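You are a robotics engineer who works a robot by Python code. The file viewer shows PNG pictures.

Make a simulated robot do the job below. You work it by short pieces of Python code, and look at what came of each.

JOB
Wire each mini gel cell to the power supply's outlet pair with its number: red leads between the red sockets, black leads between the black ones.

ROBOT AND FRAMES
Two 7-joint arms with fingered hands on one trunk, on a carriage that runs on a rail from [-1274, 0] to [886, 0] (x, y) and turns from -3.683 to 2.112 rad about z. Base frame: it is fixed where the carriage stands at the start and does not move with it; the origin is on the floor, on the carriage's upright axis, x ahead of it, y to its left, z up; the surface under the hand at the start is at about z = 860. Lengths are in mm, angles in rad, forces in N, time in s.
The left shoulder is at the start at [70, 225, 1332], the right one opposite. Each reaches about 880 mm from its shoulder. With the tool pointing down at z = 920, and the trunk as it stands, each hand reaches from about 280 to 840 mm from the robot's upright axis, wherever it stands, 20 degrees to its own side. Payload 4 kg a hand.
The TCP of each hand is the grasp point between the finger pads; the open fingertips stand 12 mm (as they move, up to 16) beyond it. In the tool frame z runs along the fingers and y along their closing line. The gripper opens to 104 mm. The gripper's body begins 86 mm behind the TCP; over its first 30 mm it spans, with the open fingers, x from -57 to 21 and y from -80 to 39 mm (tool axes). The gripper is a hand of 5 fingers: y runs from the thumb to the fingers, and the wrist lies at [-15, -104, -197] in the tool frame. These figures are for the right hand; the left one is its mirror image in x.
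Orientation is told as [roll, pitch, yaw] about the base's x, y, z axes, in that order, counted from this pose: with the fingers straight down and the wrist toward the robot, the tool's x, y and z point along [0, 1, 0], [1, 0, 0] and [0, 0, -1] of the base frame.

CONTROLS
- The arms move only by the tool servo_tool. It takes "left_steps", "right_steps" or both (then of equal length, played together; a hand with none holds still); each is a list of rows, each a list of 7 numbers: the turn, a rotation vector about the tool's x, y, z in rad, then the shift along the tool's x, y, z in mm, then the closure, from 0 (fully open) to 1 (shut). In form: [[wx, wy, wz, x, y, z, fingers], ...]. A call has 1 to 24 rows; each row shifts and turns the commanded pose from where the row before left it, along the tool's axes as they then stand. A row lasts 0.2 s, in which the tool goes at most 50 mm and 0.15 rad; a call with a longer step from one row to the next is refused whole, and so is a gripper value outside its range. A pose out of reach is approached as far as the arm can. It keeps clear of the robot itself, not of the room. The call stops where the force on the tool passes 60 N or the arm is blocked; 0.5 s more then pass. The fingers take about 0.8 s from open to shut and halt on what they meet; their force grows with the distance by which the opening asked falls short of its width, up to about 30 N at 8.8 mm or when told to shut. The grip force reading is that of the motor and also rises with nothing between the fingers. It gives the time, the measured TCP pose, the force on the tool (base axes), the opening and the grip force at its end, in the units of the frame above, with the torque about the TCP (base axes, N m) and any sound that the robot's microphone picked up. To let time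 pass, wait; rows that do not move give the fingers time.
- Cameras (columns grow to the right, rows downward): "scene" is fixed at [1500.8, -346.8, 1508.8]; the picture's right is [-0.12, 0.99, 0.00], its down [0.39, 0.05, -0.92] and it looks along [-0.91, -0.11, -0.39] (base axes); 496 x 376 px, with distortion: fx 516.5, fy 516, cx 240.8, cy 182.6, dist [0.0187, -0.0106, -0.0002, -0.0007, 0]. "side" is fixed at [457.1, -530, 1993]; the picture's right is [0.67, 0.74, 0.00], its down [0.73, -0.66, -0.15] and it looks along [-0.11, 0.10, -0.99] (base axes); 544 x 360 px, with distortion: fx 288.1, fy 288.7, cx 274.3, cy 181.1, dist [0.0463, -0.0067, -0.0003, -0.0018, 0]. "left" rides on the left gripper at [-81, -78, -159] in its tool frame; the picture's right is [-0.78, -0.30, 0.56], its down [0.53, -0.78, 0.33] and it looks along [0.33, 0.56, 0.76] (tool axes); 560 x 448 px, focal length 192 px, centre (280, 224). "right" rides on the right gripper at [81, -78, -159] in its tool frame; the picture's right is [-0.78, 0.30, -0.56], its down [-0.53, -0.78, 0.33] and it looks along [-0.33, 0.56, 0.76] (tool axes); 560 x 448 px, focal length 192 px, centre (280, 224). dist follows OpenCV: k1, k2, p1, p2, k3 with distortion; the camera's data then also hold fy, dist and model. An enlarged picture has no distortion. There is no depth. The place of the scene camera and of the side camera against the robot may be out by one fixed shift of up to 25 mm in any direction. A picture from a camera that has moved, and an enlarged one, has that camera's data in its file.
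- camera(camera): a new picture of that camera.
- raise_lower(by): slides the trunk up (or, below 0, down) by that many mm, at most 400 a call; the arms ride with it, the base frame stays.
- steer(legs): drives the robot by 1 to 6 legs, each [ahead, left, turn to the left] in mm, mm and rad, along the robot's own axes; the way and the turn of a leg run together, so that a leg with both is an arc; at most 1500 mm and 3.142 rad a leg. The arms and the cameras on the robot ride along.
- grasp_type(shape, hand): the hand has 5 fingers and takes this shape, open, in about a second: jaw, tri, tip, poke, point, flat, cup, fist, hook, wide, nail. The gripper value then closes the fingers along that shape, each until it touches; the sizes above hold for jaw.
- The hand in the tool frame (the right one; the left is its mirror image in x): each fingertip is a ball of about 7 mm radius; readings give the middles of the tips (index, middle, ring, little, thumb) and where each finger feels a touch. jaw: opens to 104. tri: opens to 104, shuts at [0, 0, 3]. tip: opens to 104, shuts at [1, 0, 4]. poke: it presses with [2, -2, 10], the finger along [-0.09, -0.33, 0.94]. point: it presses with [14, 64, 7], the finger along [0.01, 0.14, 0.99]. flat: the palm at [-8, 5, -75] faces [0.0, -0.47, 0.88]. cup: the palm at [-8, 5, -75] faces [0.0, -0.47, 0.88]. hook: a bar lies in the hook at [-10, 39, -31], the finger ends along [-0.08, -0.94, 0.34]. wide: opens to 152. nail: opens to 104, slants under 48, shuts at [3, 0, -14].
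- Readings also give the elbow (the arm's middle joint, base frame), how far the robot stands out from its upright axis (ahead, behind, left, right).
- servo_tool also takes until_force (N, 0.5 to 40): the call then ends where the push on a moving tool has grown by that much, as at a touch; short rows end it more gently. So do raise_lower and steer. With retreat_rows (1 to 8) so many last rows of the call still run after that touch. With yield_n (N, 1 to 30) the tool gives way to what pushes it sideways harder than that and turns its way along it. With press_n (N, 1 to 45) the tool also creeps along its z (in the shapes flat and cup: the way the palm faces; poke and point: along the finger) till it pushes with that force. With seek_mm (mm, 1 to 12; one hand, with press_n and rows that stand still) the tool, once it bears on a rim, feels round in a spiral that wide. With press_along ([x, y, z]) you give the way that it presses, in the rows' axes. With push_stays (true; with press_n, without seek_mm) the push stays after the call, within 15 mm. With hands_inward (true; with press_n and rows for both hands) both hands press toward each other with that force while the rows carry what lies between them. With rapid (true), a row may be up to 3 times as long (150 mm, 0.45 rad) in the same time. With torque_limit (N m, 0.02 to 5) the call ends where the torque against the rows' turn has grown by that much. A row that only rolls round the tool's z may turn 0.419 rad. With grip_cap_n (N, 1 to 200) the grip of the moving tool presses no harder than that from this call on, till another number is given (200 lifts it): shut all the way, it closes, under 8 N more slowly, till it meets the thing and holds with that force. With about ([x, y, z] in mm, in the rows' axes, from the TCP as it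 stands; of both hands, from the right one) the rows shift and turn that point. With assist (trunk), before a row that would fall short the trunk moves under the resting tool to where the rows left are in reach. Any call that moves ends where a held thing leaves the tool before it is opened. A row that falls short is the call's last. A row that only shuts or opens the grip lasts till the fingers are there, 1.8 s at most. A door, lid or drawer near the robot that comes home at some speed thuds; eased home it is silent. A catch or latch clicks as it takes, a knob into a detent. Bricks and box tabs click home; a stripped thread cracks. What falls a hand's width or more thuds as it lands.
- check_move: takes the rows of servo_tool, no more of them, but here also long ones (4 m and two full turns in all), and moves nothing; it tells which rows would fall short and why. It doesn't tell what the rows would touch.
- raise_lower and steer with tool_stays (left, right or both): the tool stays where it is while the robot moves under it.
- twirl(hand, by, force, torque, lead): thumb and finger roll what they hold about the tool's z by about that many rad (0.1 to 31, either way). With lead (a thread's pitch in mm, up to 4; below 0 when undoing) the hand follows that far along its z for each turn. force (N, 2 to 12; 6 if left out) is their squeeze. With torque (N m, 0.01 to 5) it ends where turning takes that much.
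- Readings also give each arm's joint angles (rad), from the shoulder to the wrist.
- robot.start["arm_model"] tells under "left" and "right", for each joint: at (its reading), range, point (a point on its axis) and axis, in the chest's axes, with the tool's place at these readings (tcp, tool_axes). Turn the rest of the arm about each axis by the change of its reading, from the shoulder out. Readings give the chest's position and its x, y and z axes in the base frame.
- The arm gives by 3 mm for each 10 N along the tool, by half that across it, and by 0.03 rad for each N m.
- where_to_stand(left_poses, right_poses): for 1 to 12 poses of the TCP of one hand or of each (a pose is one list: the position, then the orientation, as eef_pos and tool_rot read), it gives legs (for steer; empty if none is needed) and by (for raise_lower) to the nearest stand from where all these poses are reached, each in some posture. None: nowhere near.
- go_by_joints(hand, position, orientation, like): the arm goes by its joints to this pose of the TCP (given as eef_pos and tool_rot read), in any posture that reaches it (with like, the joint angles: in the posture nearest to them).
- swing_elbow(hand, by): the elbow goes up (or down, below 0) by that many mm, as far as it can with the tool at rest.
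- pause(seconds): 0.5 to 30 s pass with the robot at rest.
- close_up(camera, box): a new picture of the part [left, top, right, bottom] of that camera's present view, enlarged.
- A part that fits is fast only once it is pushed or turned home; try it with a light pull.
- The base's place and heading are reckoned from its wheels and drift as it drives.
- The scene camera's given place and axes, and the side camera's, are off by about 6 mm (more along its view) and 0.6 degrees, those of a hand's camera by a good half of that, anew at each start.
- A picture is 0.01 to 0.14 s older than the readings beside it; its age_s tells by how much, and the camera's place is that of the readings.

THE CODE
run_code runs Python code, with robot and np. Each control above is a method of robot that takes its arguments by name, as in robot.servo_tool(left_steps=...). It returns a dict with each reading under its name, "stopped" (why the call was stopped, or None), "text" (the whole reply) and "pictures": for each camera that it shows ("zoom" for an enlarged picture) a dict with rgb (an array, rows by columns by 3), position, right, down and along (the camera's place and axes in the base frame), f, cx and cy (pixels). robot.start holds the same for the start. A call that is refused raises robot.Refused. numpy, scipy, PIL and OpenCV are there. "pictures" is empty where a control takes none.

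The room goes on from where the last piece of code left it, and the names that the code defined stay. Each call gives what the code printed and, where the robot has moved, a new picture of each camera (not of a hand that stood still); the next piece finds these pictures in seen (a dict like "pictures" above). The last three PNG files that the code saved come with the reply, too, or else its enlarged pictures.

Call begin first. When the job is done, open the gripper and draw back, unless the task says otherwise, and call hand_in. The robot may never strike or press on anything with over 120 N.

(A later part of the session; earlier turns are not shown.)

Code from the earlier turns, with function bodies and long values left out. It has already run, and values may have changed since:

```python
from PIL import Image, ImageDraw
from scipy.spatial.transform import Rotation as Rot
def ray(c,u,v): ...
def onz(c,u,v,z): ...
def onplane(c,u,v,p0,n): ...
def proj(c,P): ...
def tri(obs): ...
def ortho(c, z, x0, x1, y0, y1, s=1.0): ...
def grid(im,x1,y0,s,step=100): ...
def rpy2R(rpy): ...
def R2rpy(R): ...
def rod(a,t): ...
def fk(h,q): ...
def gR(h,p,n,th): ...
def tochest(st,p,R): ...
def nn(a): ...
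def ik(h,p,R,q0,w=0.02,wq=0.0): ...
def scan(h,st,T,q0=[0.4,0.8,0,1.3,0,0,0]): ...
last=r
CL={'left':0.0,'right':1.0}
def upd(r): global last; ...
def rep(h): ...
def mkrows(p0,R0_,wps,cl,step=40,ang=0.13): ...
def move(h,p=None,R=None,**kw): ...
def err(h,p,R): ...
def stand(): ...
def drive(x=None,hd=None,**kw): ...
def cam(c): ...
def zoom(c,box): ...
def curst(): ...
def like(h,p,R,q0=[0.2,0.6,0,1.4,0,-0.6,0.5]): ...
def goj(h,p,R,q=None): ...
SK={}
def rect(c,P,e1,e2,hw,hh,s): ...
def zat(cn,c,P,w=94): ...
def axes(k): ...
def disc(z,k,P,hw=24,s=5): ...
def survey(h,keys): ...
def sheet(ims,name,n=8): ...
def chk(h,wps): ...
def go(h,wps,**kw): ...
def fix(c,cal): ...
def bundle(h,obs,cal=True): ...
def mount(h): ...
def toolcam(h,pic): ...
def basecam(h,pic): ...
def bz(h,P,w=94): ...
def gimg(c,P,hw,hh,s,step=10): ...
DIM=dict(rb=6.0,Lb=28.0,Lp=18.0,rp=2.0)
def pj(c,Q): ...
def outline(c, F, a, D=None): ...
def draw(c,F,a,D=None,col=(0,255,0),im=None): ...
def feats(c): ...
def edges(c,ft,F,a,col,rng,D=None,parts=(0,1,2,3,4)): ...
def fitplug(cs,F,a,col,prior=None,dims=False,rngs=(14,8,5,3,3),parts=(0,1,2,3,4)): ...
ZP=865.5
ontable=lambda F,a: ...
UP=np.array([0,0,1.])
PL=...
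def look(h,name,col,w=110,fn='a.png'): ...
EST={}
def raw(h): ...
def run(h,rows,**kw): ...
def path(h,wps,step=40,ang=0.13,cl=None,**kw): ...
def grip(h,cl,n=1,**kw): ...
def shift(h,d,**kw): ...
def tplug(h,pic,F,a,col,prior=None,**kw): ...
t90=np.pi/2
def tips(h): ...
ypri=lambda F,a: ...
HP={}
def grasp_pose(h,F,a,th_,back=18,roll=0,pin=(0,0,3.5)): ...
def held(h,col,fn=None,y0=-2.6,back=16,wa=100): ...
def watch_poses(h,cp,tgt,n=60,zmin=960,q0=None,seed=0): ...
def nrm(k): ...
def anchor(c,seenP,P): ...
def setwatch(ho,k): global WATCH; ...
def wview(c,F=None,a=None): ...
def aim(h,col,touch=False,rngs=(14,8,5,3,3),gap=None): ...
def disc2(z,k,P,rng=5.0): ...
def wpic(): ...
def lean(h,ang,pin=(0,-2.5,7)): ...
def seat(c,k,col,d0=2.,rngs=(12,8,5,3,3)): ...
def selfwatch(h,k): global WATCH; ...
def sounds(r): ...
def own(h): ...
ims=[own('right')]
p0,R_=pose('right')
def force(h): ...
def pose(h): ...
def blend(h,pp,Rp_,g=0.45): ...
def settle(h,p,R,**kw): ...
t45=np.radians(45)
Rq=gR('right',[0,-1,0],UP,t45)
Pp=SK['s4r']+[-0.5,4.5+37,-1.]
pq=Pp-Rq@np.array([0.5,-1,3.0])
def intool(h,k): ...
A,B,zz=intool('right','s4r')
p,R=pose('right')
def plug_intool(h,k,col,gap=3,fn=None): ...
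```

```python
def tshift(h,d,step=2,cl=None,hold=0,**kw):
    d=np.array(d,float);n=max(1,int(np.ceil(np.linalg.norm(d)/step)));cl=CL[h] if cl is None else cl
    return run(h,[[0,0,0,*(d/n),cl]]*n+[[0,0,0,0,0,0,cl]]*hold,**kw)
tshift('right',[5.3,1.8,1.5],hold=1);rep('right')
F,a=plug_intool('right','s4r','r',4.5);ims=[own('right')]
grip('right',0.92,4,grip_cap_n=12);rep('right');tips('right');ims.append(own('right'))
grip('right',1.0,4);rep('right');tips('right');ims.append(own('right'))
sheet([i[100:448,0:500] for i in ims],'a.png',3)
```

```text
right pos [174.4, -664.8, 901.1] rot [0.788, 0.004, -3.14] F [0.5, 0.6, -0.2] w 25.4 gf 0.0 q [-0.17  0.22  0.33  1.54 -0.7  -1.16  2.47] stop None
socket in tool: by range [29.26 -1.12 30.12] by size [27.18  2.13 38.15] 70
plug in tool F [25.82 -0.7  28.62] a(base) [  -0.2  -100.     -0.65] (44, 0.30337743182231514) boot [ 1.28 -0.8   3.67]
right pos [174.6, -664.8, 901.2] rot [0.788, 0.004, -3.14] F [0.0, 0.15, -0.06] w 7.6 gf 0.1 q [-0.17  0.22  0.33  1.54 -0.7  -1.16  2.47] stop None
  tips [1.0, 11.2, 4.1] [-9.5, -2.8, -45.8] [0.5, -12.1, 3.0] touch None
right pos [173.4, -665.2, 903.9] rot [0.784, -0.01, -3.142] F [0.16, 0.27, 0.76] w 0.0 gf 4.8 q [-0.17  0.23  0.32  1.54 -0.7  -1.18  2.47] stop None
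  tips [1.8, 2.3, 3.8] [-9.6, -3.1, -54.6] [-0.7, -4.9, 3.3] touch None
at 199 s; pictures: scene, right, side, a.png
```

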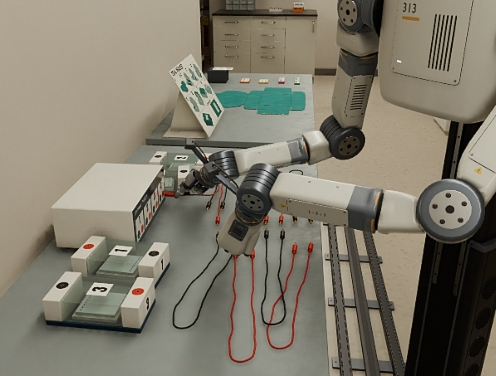

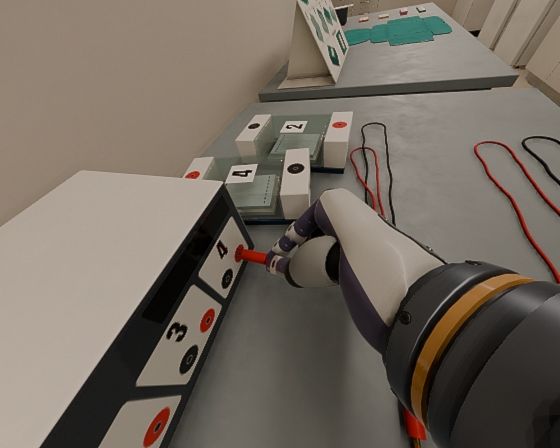

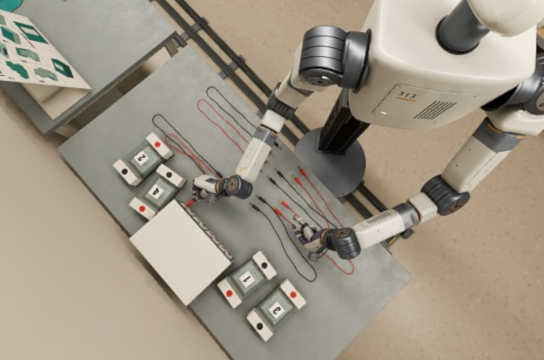

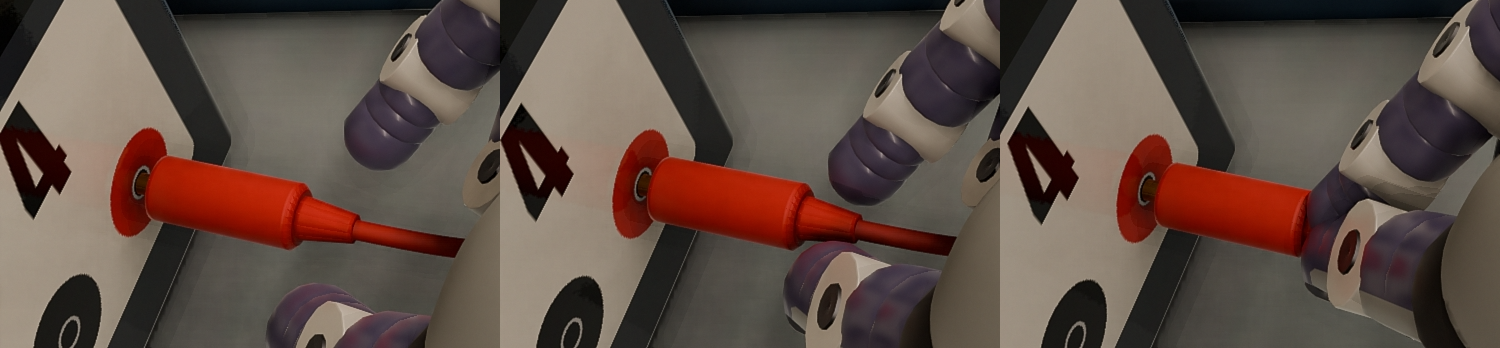

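```python
R_=pose('right')[1];ims=[]
tshift('right',R_.T@[0,0,-1.0],hold=1,grip_cap_n=8)
for i in range(7):
    r=tshift('right',R_.T@[0,-2.5,0],step=1.25,hold=2);rep('right');tips('right');print(sounds(r))
    ims.append(own('right'))
    if r['stopped'] or force('right')[1]>20:break
sheet([i[100:380,50:450] for i in ims],'a.png',4)
```

```text
right pos [173.5, -666.1, 903.4] rot [0.782, -0.01, 3.14] F [-0.9, 2.96, 3.96] w 0.0 gf 5.3 q [-0.17  0.23  0.31  1.53 -0.7  -1.18  2.47] stop None
  tips [2.1, 3.3, 4.3] [-9.6, -3.1, -54.6] [-0.7, -4.9, 3.3] touch [[2.5, 1.9, 7.8], None, None, None, None]
[]
right pos [173.9, -666.3, 902.2] rot [0.78, -0.01, 3.14] F [-0.81, 5.85, 3.68] w 0.0 gf 7.7 q [-0.16  0.23  0.32  1.53 -0.7  -1.18  2.47] stop None
  tips [2.0, 1.7, 4.0] [-8.7, -2.7, -57.4] [-2.0, -3.6, 2.8] touch None
[]
right pos [173.7, -666.6, 902.0] rot [0.78, -0.01, 3.14] F [-0.88, 8.59, 4.66] w 0.0 gf 8.5 q [-0.16  0.23  0.32  1.52 -0.7  -1.18  2.47] stop None
  tips [2.0, 1.7, 4.0] [-8.7, -2.7, -57.4] [-2.0, -3.6, 2.8] touch None
[]
right pos [173.1, -667.5, 902.1] rot [0.777, -0.01, 3.138] F [-0.86, 11.94, 4.35] w 0.0 gf 8.0 q [-0.16  0.24  0.32  1.52 -0.7  -1.18  2.46] stop None
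  tips [2.3, 0.4, 2.3] [-8.7, -2.7, -57.4] [-3.3, -4.8, 2.5] touch [[3.4, 0.8, 5.5], None, None, None, None]
[]
right pos [172.6, -668.0, 902.5] rot [0.773, -0.008, 3.137] F [-0.14, 15.77, 3.8] w 0.0 gf 7.4 q [-0.15  0.24  0.32  1.52 -0.69 -1.18  2.46] stop None
  tips [2.3, 0.4, 2.3] [-8.5, -2.4, -59.1] [-3.0, -4.4, 4.6] touch [[3.3, 1.3, 5.4], None, None, None, None]
[]
right pos [171.6, -668.4, 902.4] rot [0.774, -0.009, 3.136] F [-0.03, 19.43, 4.61] w 0.0 gf 8.5 q [-0.15  0.24  0.32  1.51 -0.69 -1.18  2.46] stop None
  tips [2.3, 0.4, 2.3] [-9.1, -1.9, -57.8] [-3.8, -2.2, 4.0] touch [[3.1, 0.6, 6.1], None, None, None, None]
[]
right pos [171.9, -672.0, 901.4] rot [0.774, -0.009, 3.136] F [-0.48, 16.44, 3.31] w 0.0 gf 7.9 q [-0.14  0.24  0.32  1.5  -0.69 -1.18  2.46] stop None
  tips [2.3, 0.4, 2.3] [-9.1, -1.9, -57.8] [-3.8, -2.2, 4.0] touch [[3.2, 1.2, 5.8], None, None, None, None]
['heard: snap']
at 209 s; pictures: scene, right, side, a.png
```

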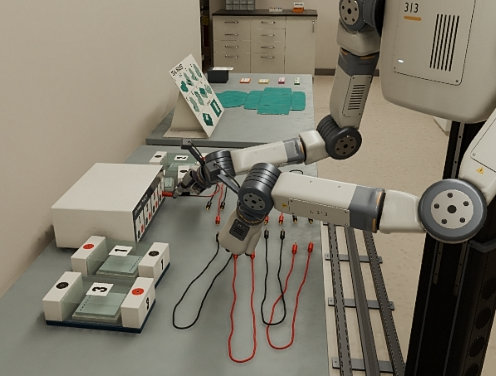

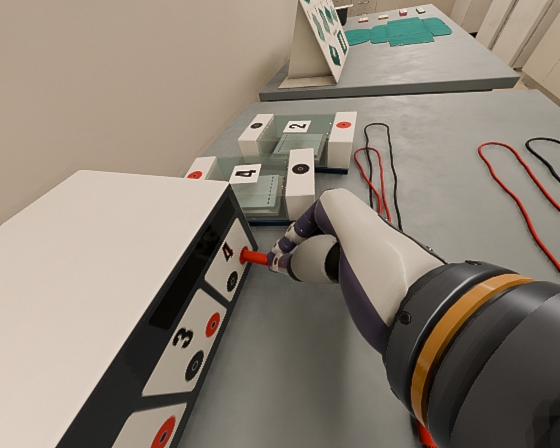

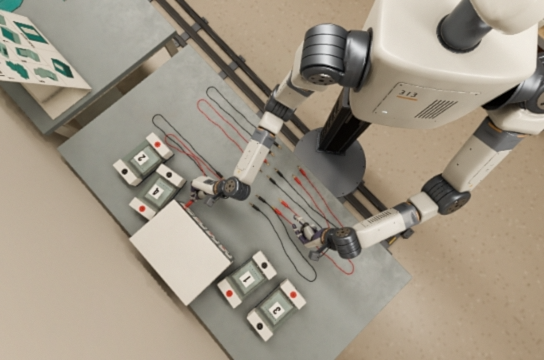

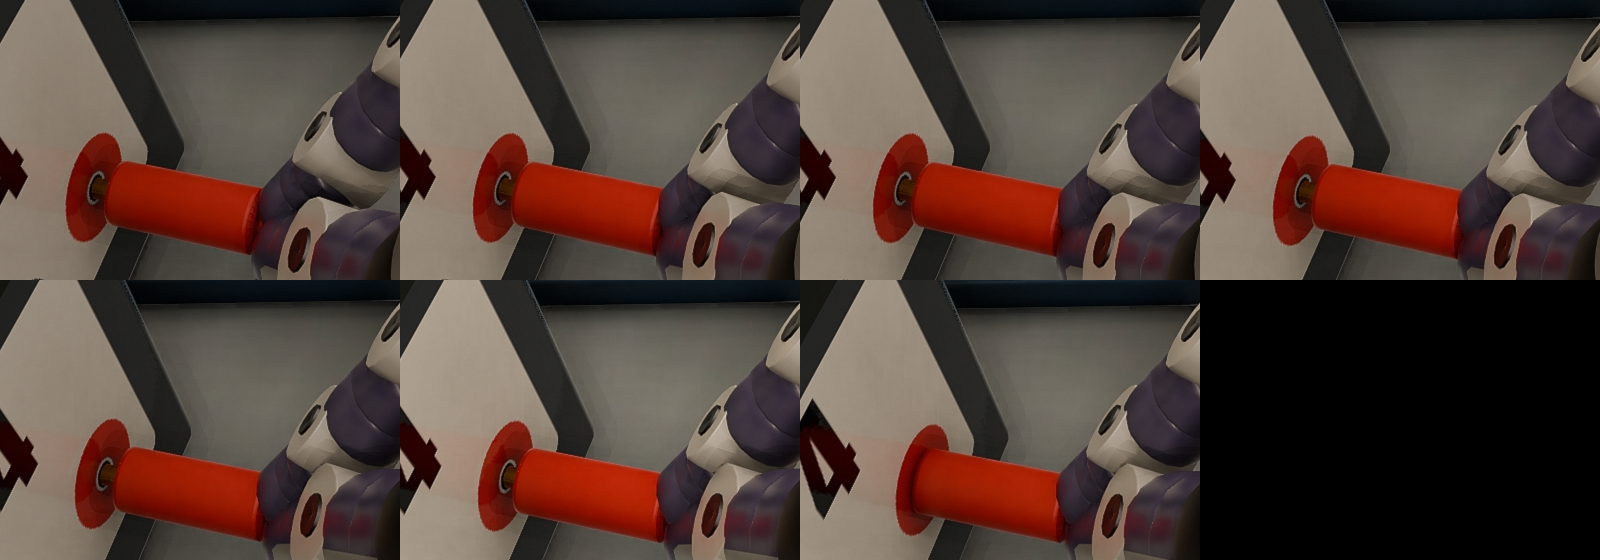

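```python
tshift('right',R_.T@[0,14,1],step=3.5,hold=1);rep('right')
grip('right',0.78,2);shift('right',[0,10,40],step=10);rep('right')
zl=wpic();F,a=seat(zl,'s4r','r',0.5)
Image.fromarray(np.hstack([wview(zl),wview(zl,F,a)])).save('a.png')
z,P=selfwatch('right','s4k')
go('right',[([230,-620,985],gR('right',nn(-25),UP,np.radians(60)))]);rep('right')
c=basecam('right',cam('right'));gimg(bz('right',[150,-590,865],260),[150,-590,865],160,110,3,20).save('b.png')
```

```text
right pos [174.2, -670.5, 904.0] rot [0.784, -0.007, -3.141] F [-0.7, -3.1, 2.0] w 0.0 gf 7.6 q [-0.16  0.23  0.32  1.52 -0.7  -1.17  2.46] stop None
right pos [175.1, -659.1, 942.2] rot [0.78, -0.006, -3.14] F [-0.4, 1.0, -0.2] w 24.2 gf 0.0 q [-0.21  0.23  0.34  1.69 -0.66 -1.26  2.37] stop None
s4r gap -2.46 a [  9.85 -99.34   5.84] (44, 0.3220660033096115)
disc [-1.52  0.    6.62] 9.76 90
right pos [229.1, -621.4, 984.3] rot [0.524, 0.002, -2.014] F [-0.1, -0.3, -0.3] w 24.2 gf 0.0 q [-0.77  0.85  0.33  1.96  0.18 -0.72  1.77] stop None
at 216 s; pictures: scene, right, side, a.png, b.png
```

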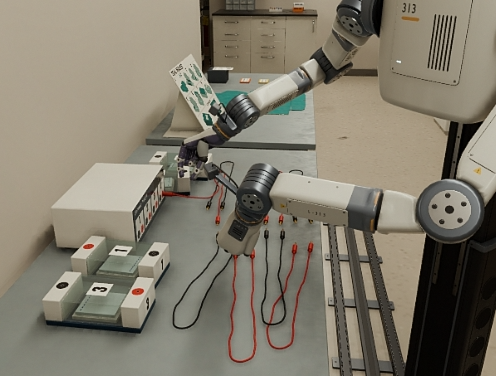

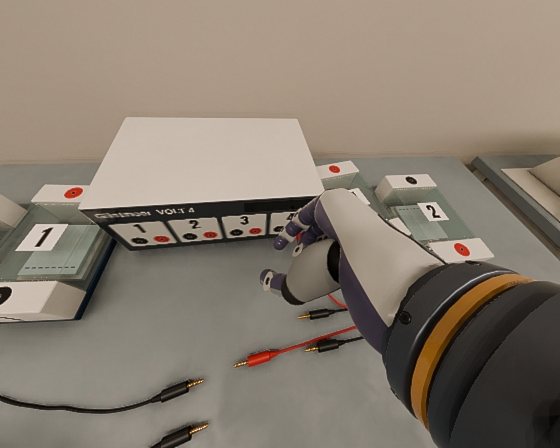

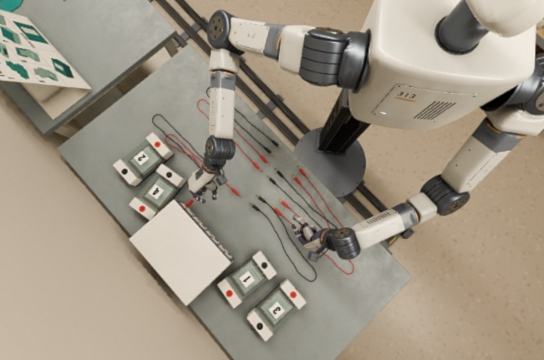

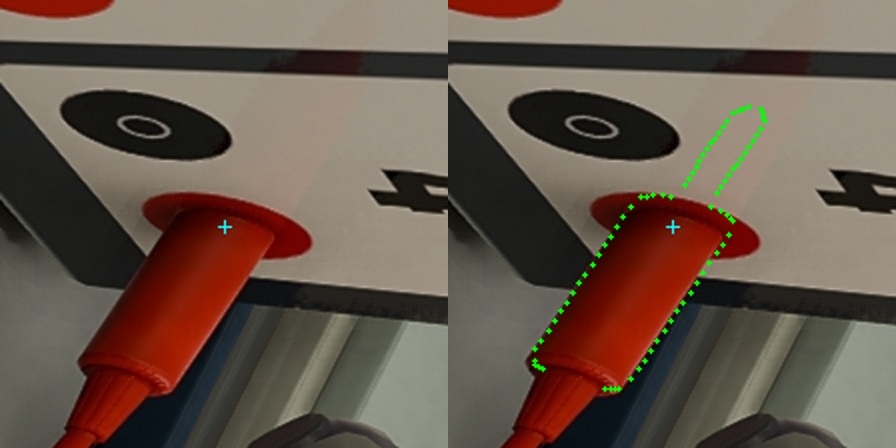

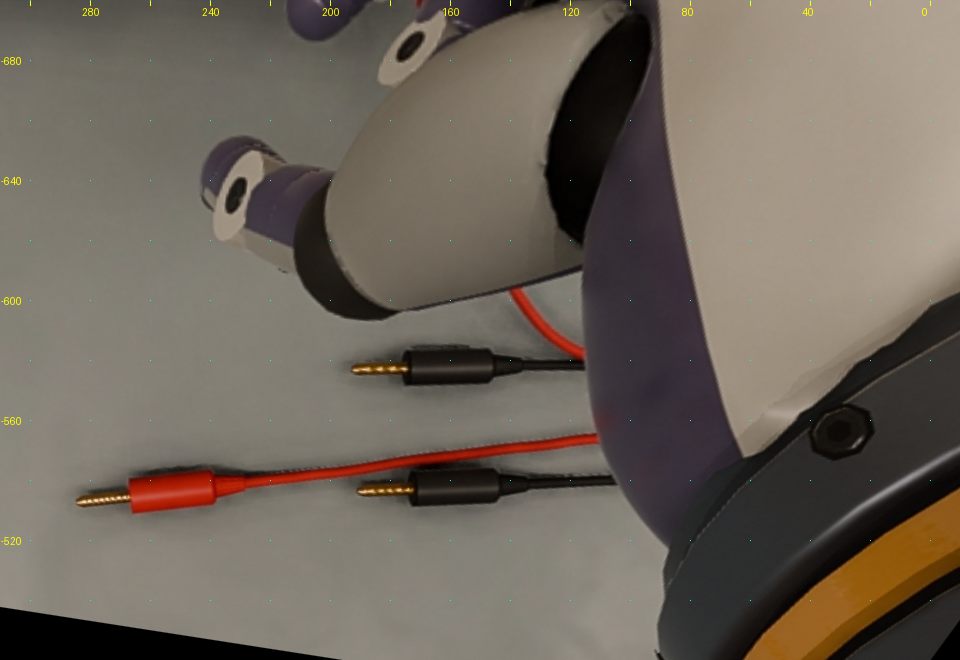

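```python
def shape(h,s,cl=0.76):
    if last[h+'_shape']!=s: upd(robot.grasp_type(shape=s,hand=h));CL[h]=0.
    grip(h,cl)
def look(h,name,col,w=100,fn='a.png',zfree=False):
    F,a=PL[name];c=bz(h,F-5*a,w)
    F,a,D,q=fitplug([c],F,a,col,prior=ontable,rngs=(25,16,10,5,3,3));print(name,F,a*100,q)
    im=draw(c,F,a)
    if fn: Image.fromarray(im).save(fn)
    if q[0]<45 or q[1]>0.7: Image.fromarray(im).save('bad.png');raise RuntimeError('poor fit')
    a[2]=0;PL[name]=(F,a/np.linalg.norm(a));return im
def hover(h,name,col,th_,back,roll=0,dz=15):
    pg,Rg=grasp_pose(h,*PL[name],th_,back=back,roll=roll,pin=(0,-0.7,3.5))
    go(h,[(pg+[0,0,max(45,dz)],Rg)],step=30);settle(h,pg+[0,0,dz],Rg,step=12)
    return look(h,name,col)
def take(h,name,col,th_,back,roll=0,cap=6,press=4,cl0=0.80,lift=8):
    pg,Rg=grasp_pose(h,*PL[name],th_,back=back,roll=roll,pin=(0,-0.7,3.5))
    settle(h,pg+[0,0,9],Rg,step=5,cl=cl0);ims=[]
    r=move(h,pg+[0,0,-5],Rg,step=1.2,until_force=3);rep(h);tips(h);ims.append(own(h))
    dn=(pose(h)[1].T@-UP).tolist()
    r=run(h,[[0,0,0,0,0,0,cl0]]*3+[[0,0,0,0,0,0,1.0]]*3,press_n=press,press_along=dn,grip_cap_n=cap);rep(h);tips(h)
    p,R=pose(h);F,a=PL[name];HP[h]=(R.T@(F-p),R.T@a);ims.append(own(h))
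    r=shift(h,[0,0,lift],step=3);rep(h);tips(h)
    ims.append(held(h,col,y0=-2.6 if last[h+'_shape']=='tri' else -1.5,back=back,wa=100 if last[h+'_shape']=='tri' else 15))
    sheet([i[100:448,50:510] for i in ims],'b.png',3)
t50=np.radians(50)
pg,Rg=grasp_pose('right',*PL['E2'],t50,back=16,roll=3)
q=like('right',pg+[0,0,130],Rg,[-0.4,0.3,0.7,1.7,1.2,-0.9,0])
goj('right',pg+[0,0,130],Rg,q);EST.pop('right')
hover('right','E2','r',t50,16,3)
take('right','E2','r',t50,16,3,cap=6,press=4)
```

```text
ik [-0.5   0.22  0.83  1.92  1.18 -1.12  0.06] 0.0 0.59 elbow [ 102. -137. 1122.]
right pos [247.6, -538.3, 998.4] rot [0.694, 0.052, -1.465] F [-0.2, 0.1, 0.0] w 24.2 gf 0.1 q [-0.51  0.23  0.82  1.92  1.19 -1.1   0.06] stop None
E2 [ 266.27 -536.14  865.5 ] [99.4  10.96  0.06] (81, 0.29463067021410144)
STOPPED stopped in row 7 (right hand): the force on the tool changed by as much as was asked; the commanded pose now lies on the row's line, as far along as the tool got
right pos [249.7, -539.5, 873.2] rot [0.697, 0.053, -1.462] F [0.0, 0.1, 1.3] w 20.8 gf 0.1 q [-0.44  0.22  0.68  1.53  1.31 -0.89 -0.29] stop stopped in row 7 (right hand): the force on the tool changed by as much as was asked; the commanded pose now lies on the row's line, as far along as the tool got
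  tips [-0.3, 17.6, 3.9] [-8.6, -4.0, -47.1] [0.2, -17.9, 2.6] touch [[-4.5, 18.1, 11.5], None, None, None, None]
right pos [249.1, -539.8, 872.0] rot [0.696, 0.049, -1.464] F [0.13, -0.75, 3.48] w 4.9 gf 6.1 q [-0.43  0.22  0.68  1.52  1.31 -0.88 -0.3 ] stop None
  tips [1.2, 9.3, 4.0] [-7.8, -3.1, -56.5] [0.0, -12.1, 2.8] touch [[-1.2, 6.2, 7.2], None, None, None, [-0.8, -7.0, 3.9]]
right pos [247.9, -539.6, 879.3] rot [0.693, 0.052, -1.463] F [-0.6, 0.1, -0.7] w 3.0 gf 2.9 q [-0.45  0.23  0.69  1.55  1.3  -0.89 -0.27] stop None
  tips [0.6, 9.3, 4.5] [-8.1, -3.8, -55.3] [-0.1, -13.0, 3.1] touch [[-0.1, 3.9, 5.9], None, None, None, [-1.4, -7.3, 4.7]]
held F [ 9.87 -2.05 17.39] a [76.9  -5.48 63.69] tip [23.71 -3.04 28.85] (63, 0.3171996338940732)
at 227 s; pictures: scene, right, side, a.png, b.png
```

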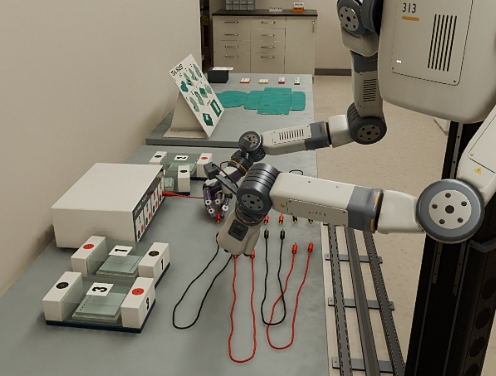

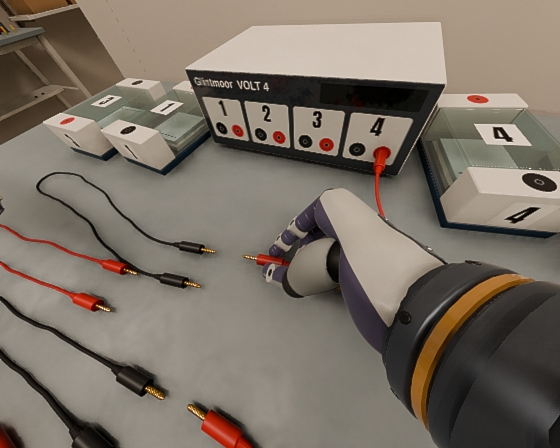

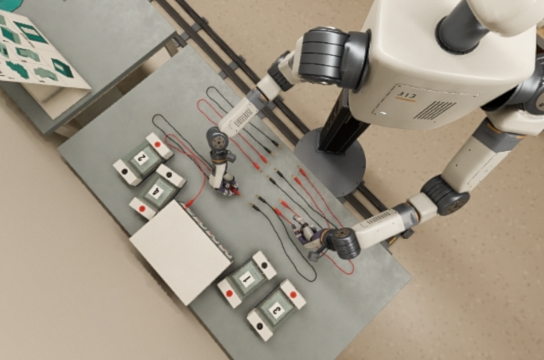

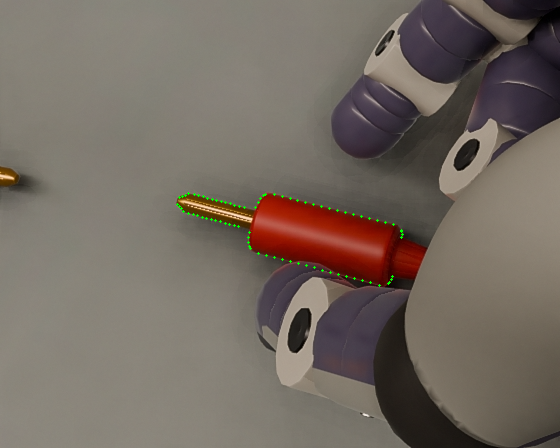

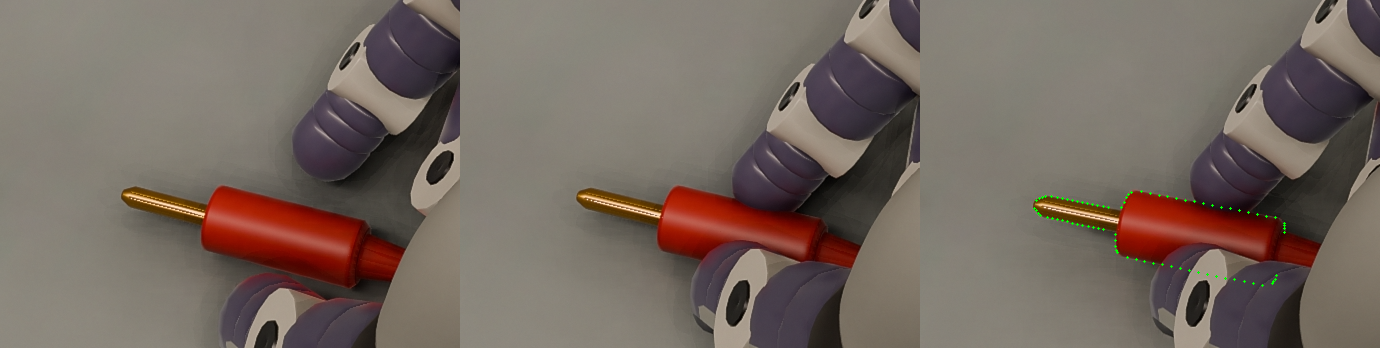

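```python
def heldt(h,col,back=16,fn=None): return held(h,col,fn,y0=-1.6,back=back,wa=15)
shift('right',[0,0,14],step=5);rep('right');tips('right');ims=[heldt('right','r')]
upd(robot.pause(seconds=4));rep('right');tips('right');ims.append(heldt('right','r'))
sheet([i[100:448,50:510] for i in ims],'a.png',2)
def cellR(h,HPh,ndeg):
    a=HPh[1];e=np.array([1.,0,0])*(1 if h=='right' else -1)-np.array([0,0,1.]);nt=e-a*(e@a);nt/=np.linalg.norm(nt)
    A=np.stack([a,nt,np.cross(a,nt)],1);n=np.array(nn(ndeg));B=np.stack([-UP,n,np.cross(-UP,n)],1);return B@A.T
Rc4=cellR('right',HP['right'],70);tipt=HP['right'][0]+18*HP['right'][1]
pc=SK['c4r']+[0,0,25]-Rc4@tipt;print(pc,R2rpy(Rc4));p,R=pose('right')
wps=[(p+[-10,-10,70],R),([170,-660,1020],cellR('right',HP['right'],20)),([100,-790,1015],Rc4),(pc,Rc4)]
print(chk('right',wps+[(pc-[0,0,45],Rc4)])['text']);like('right',pc,Rc4,last['right_joint angles'])
```

```text
right pos [248.6, -539.9, 891.9] rot [0.698, 0.052, -1.463] F [-0.4, 1.8, 0.4] w 3.0 gf 2.9 q [-0.46  0.23  0.69  1.6   1.28 -0.9  -0.22] stop None
  tips [0.6, 9.3, 4.5] [-7.8, -3.8, -53.6] [-0.1, -13.0, 3.1] touch [[-0.3, 4.1, 6.1], None, None, None, [-1.4, -7.4, 5.1]]
held F [ 9.91 -2.03 17.41] a [77.56 -5.56 62.88] tip [23.87 -3.03 28.73] (63, 0.30636945007390953)
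right pos [248.6, -540.1, 891.8] rot [0.698, 0.052, -1.463] F [-0.11, -0.06, -0.06] w 4.6 gf 2.8 q [-0.46  0.23  0.69  1.6   1.28 -0.9  -0.22] stop None
  tips [0.6, 9.3, 4.5] [-8.1, -3.9, -53.3] [0.6, -12.8, 2.5] touch [[-0.5, 3.9, 5.7], None, None, None, [-0.3, -7.0, 5.5]]
held F [10.52 -1.94 17.02] a [78.4  -3.68 61.97] tip [24.63 -2.61 28.18] (62, 0.30050923717912215)
[  81.11 -821.99  980.93] [-0.9  -0.04 -0.34]
every row is in reach
right fingertips at the last pose, as now bent (base frame): [[90.0, -828.0, 931.0], [89.0, -786.0, 974.0], [85.0, -789.0, 992.0], [83.0, -791.0, 1004.0], [70.0, -820.0, 932.0]]
ik [-0.02  0.66  0.71  1.02  1.4  -0.72 -2.19] 0.0 0.81 elbow [  99. -339. 1157.]
at 232 s; pictures: scene, right, side, a.png
```

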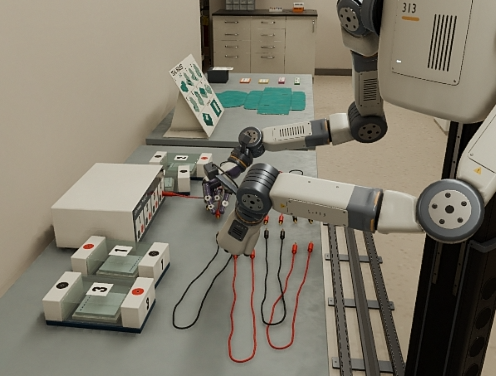

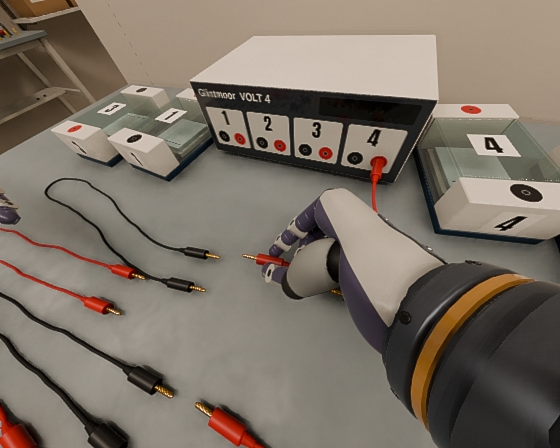

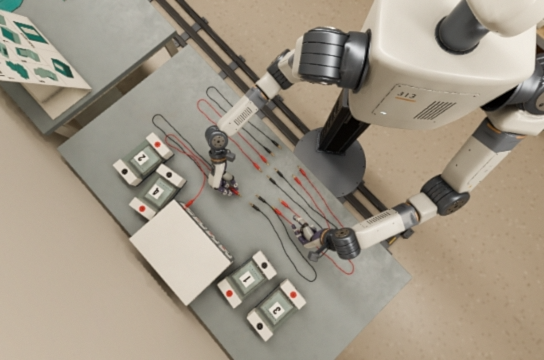

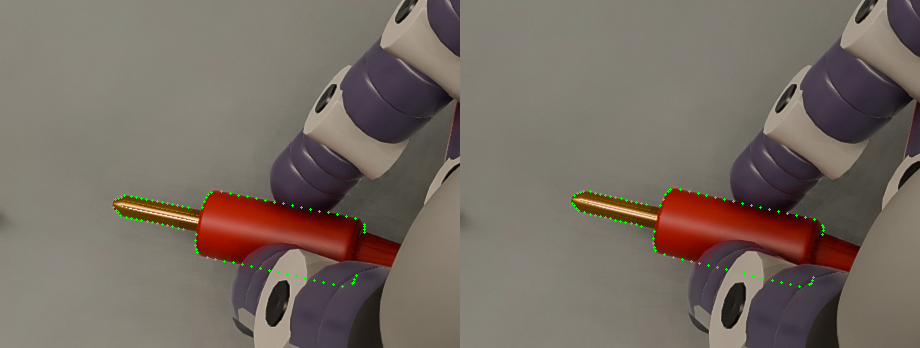

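```python
go('right',wps,step=14,ang=0.08);rep('right');tips('right');print(last['right_elbow'])
heldt('right','r',fn='a.png')
```

```text
STOPPED stopped in row 24 (right hand): the held thing left the tool; the commanded pose is now the measured one
Traceback (most recent call last):
  File "code51", line 2, in <module>
    go('right',wps,step=14,ang=0.08);rep('right');tips('right');print(last['right_elbow'])
    ~~^^^^^^^^^^^^^^^^^^^^^^^^^^^^^^
  File "code12", line 7, in go
    if r['stopped']: raise RuntimeError('stopped')
                     ^^^^^^^^^^^^^^^^^^^^^^^^^^^^^
RuntimeError: stopped
at 238 s; pictures: scene, right, side
```

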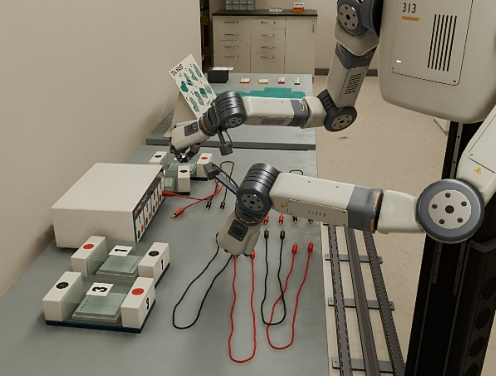

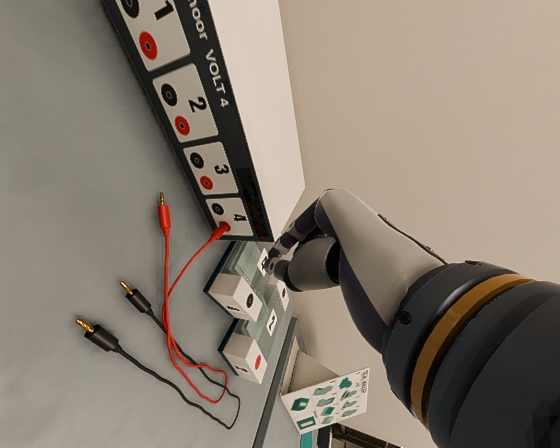

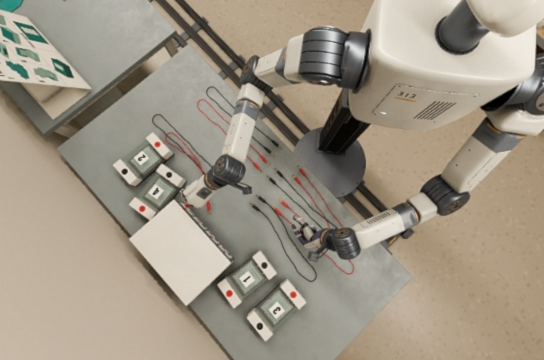

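```python
print(sounds(last));rep('right')
grip('right',0.76)
go('right',[([190,-670,1030],None),([230,-660,1000],gR('right',[1,0,0],UP,np.radians(70)))]);rep('right')
gimg(bz('right',[200,-610,865],260),[200,-610,865],160,110,3,20).save('b.png')
zl=bz('left',[100,-610,865],120);Image.fromarray(zl['rgb']).save('a.png')
```

```text
['heard: thud']
right pos [180.7, -642.7, 1012.0] rot [-0.643, -0.054, -1.255] F [-0.4, 0.3, -0.9] w 0.0 gf 4.0 q [-0.36  0.5   0.34  1.99 -0.18 -1.19  0.17] stop stopped in row 24 (right hand): the held thing left the tool; the commanded pose is now the measured one
right pos [231.2, -659.9, 999.2] rot [0.349, -0.001, -1.571] F [0.6, -0.4, 1.3] w 24.2 gf 0.0 q [-0.21  0.38  0.71  1.78  0.67 -1.16  0.21] stop None
at 242 s; pictures: scene, right, side, b.png, a.png
```

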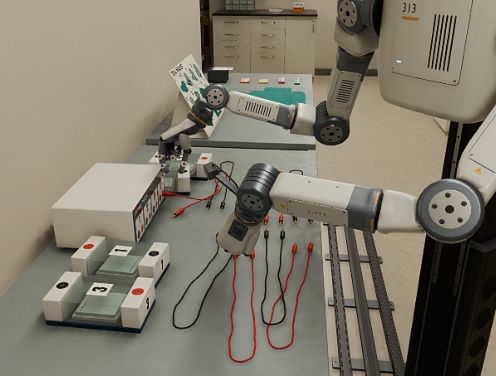

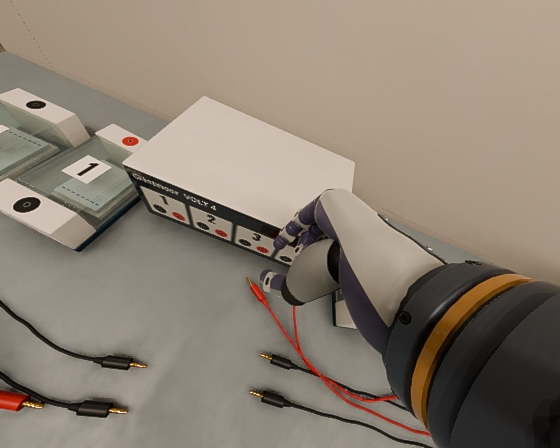

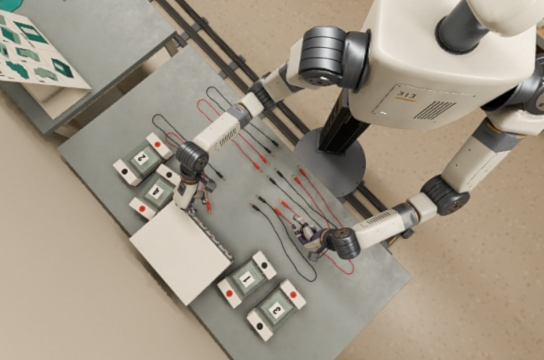

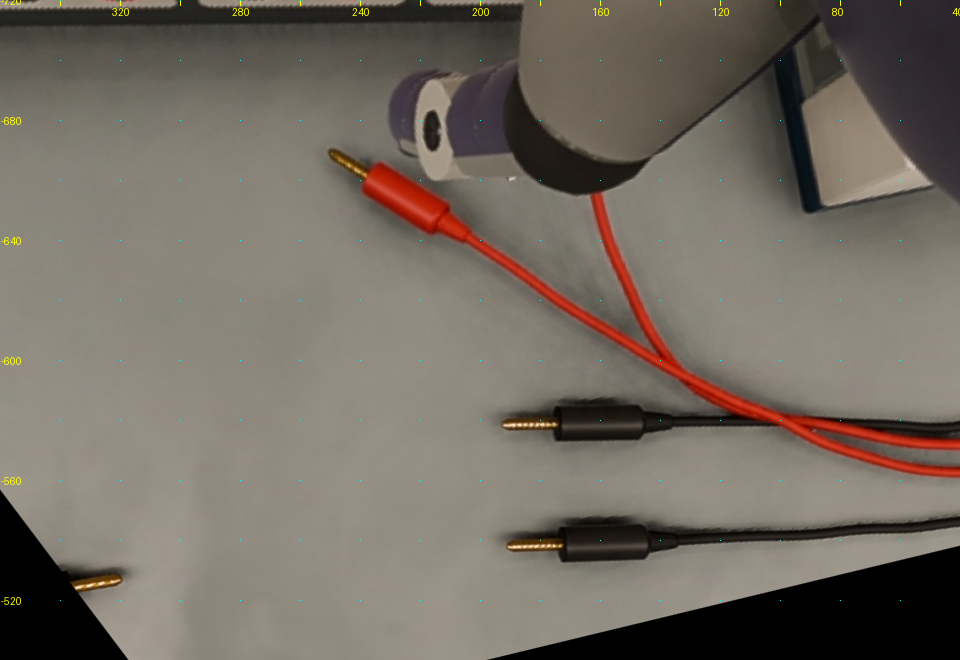

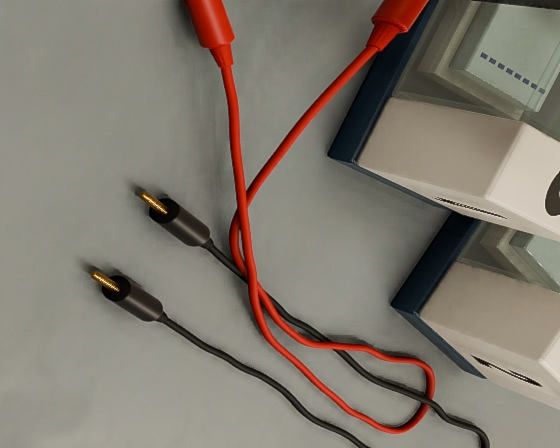

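```python
PL['E2']=(np.array([237,-662,ZP]),np.array([.85,-.53,0])/np.hypot(.85,.53))
look('right','E2','r')
go('right',[([240,-610,1010],None)]);shape('right','tri',0.78)
pg,Rg=grasp_pose('right',*PL['E2'],t90,back=17.5,roll=0,pin=(0,-0.7,3.5))
go('right',[(pg+[5,25,110],Rg),(pg+[5,15,100],Rg)]);rep('right')
r=move('right',pg+[3,8,45],Rg,step=5,until_force=3.5);rep('right')
if not r['stopped']: r=move('right',pg+[0,0,16],Rg,step=4,until_force=3.5);rep('right')
zl=bz('left',[220,-670,900],120);Image.fromarray(zl['rgb']).save('b.png')
look('right','E2','r')
```

```text
E2 [ 236.38 -660.87  865.5 ] [ 85.01 -52.66  -0.19] (80, 0.36622101150224595)
right pos [226.0, -637.2, 970.0] rot [0.001, 0.0, -2.122] F [-0.1, -0.2, -0.2] w 22.8 gf 0.0 q [-0.09  0.23  0.48  1.86 -0.21 -1.42  0.79] stop None
right pos [225.2, -644.8, 913.4] rot [0.001, 0.0, -2.122] F [0.3, -0.4, -0.4] w 22.8 gf 0.1 q [-0.09  0.22  0.46  1.7  -0.24 -1.26  0.85] stop None
right pos [221.5, -651.5, 884.1] rot [0.001, 0.0, -2.121] F [-0.5, 0.0, -0.4] w 22.8 gf 0.0 q [-0.07  0.22  0.46  1.58 -0.25 -1.17  0.87] stop None
E2 [ 235.08 -658.42  865.5 ] [ 85.19 -51.74  -8.1 ] (73, 0.2925702232344766)
at 253 s; pictures: scene, right, side, b.png, a.png
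```

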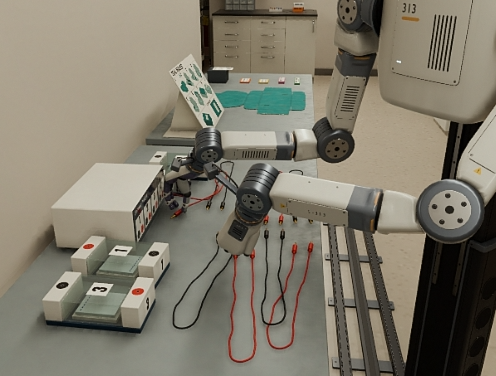

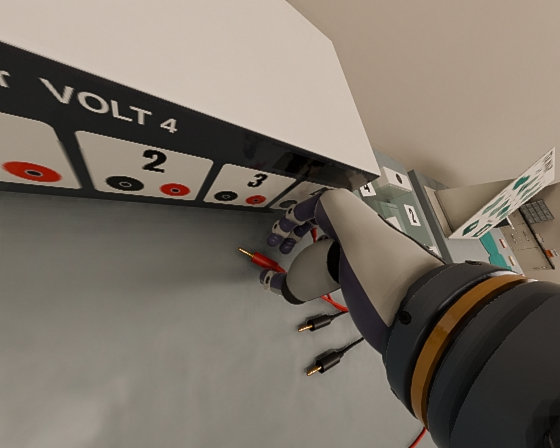

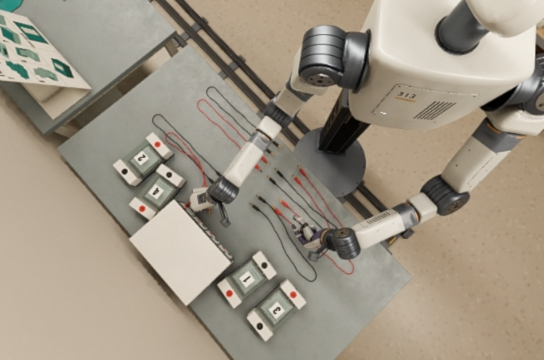

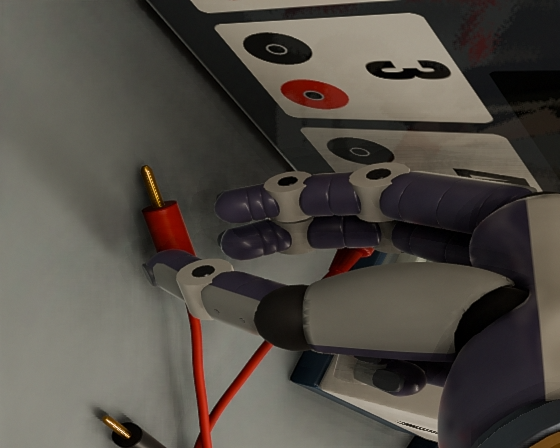

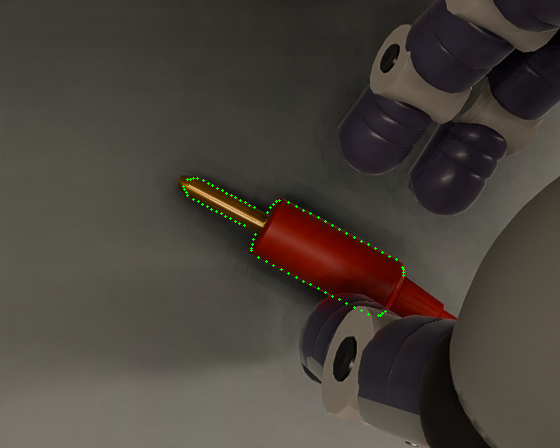

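```python
F,a=PL['E2'];c=bz('right',F-5*a,100)
F,a,_,q=fitplug([c],F,a+[0,0,-.1],'r',prior=lambda F,a:[(F[2]-ZP)*30],rngs=(16,10,5,3,3));print(F,a*100,q,'mid',F-17*a)
Image.fromarray(draw(c,F,a)).save('a.png')
sc=cam('scene');u,v=proj(sc,F);zs=zoom('scene',[u-42,v-32,u+42,v+32]);Image.fromarray(zs['rgb']).save('b.png')
```

```text
[ 235.75 -658.77  865.5 ] [ 76.55 -57.31 -29.24] (73, 0.3756519159609223) mid [ 222.74 -649.03  870.47]
at 253 s; pictures: a.png, b.png
```

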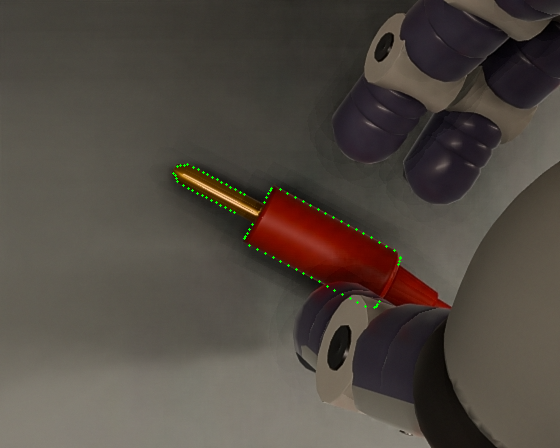

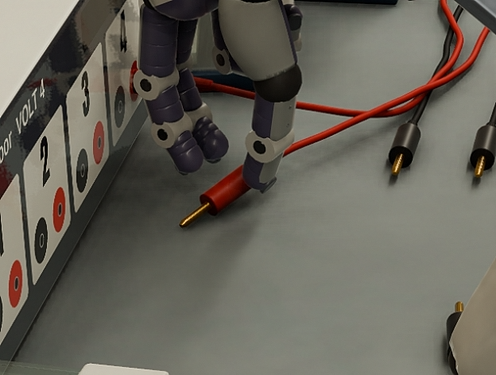

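```python
tilted=lambda F,a:[(F[2]-ZP)*30,(a[2]+0.26)*300]
def look(h,name,col,w=100,fn='a.png',prior=None):
    F,a=PL[name];c=bz(h,F-5*a,w)
    F,a,D,q=fitplug([c],F,a,col,prior=prior or ontable,rngs=(25,16,10,5,3,3));print(name,F,a*100,q)
    im=draw(c,F,a)
    if fn: Image.fromarray(im).save(fn)
    if q[0]<45 or q[1]>0.8: Image.fromarray(im).save('bad.png');raise RuntimeError('poor fit')
    if prior is None: a[2]=0
    PL[name]=(F,a/np.linalg.norm(a));return im
PL['E2']=(F,a);look('right','E2','r',prior=tilted)
p,R=pose('right');go('right',[(p+[3,8,40],R),([235,-600,1000],R)]);shape('right','tip',0.78)
t53=np.radians(53)
pg,Rg=grasp_pose('right',*PL['E2'],t53,back=20.5,roll=2,pin=(0,-0.7,3.5));print(pg)
go('right',[(pg+[5,20,90],Rg)])
r=move('right',pg+[2,5,40],Rg,step=5,until_force=3.5);rep('right')
if not r['stopped']: r=move('right',pg+[0,0,13],Rg,step=4,until_force=3.5);rep('right')
zl=bz('left',[220,-670,890],110);Image.fromarray(zl['rgb']).save('b.png')
look('right','E2','r',prior=tilted)
```

```text
E2 [ 235.68 -658.73  865.5 ] [ 78.19 -56.63 -26.05] (73, 0.37273227065707715)
[ 218.12 -647.    874.06]
right pos [221.1, -641.4, 914.5] rot [0.384, 0.037, -2.211] F [-0.7, 0.5, -0.4] w 22.9 gf 0.0 q [-0.26  0.21  0.56  1.75  0.05 -0.98  1.03] stop None
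right pos [217.6, -647.6, 887.5] rot [0.376, 0.031, -2.213] F [0.5, -0.4, 0.5] w 22.9 gf 0.1 q [-0.24  0.23  0.53  1.65  0.03 -0.89  1.05] stop None
E2 [ 237.31 -655.93  865.5 ] [ 70.21 -66.4  -25.73] (70, 0.3418316348544863)
at 266 s; pictures: scene, right, side, b.png, a.png
```

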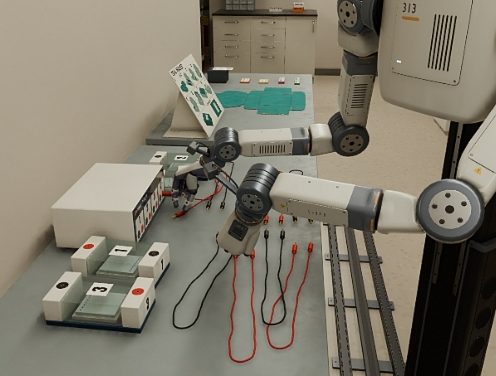

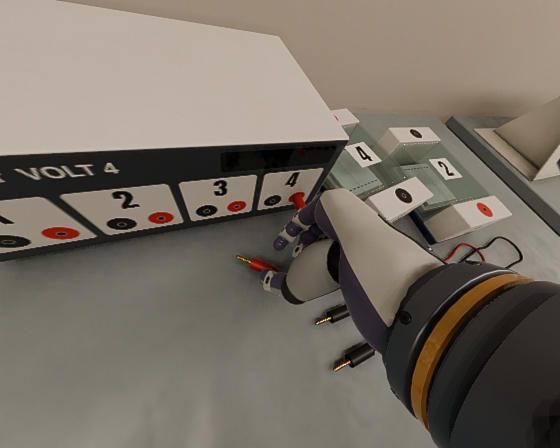

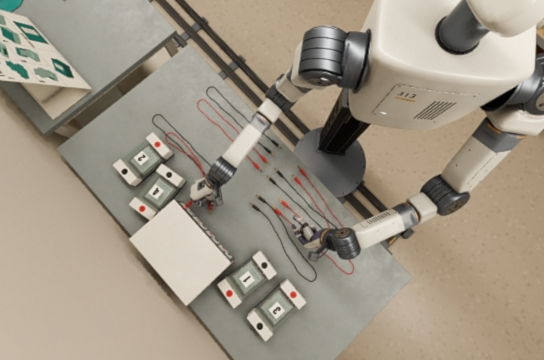

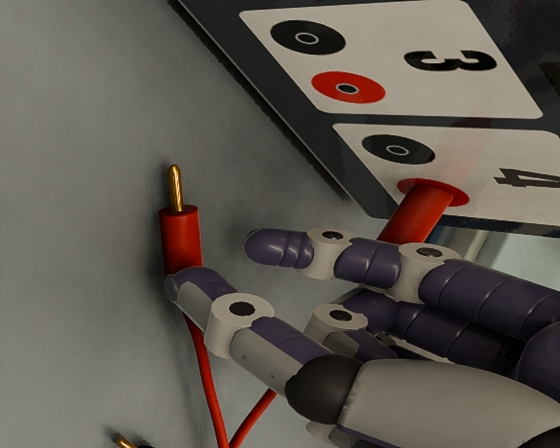

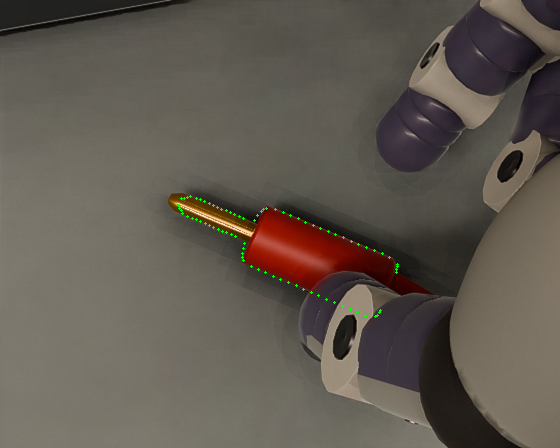

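```python
F,a=PL['E2'];c=bz('right',F-5*a,100);a=np.array([.8,-.6,0])
F,a,_,q=fitplug([c],F,a,'r',prior=lambda F,a:[(F[2]-ZP)*30],rngs=(25,16,10,5,3,3));print(F,a*100,q,'mid',F-17*a)
Image.fromarray(draw(c,F,a)).save('a.png')
sc=cam('scene');u,v=proj(sc,F);zs=zoom('scene',[u-42,v-32,u+42,v+32]);Image.fromarray(zs['rgb']).save('b.png')
```

```text
[ 239.73 -653.96  865.5 ] [ 79.02 -61.26   1.82] (70, 0.23346308583404707) mid [ 226.3  -643.55  865.19]
at 268 s; pictures: a.png, b.png
```

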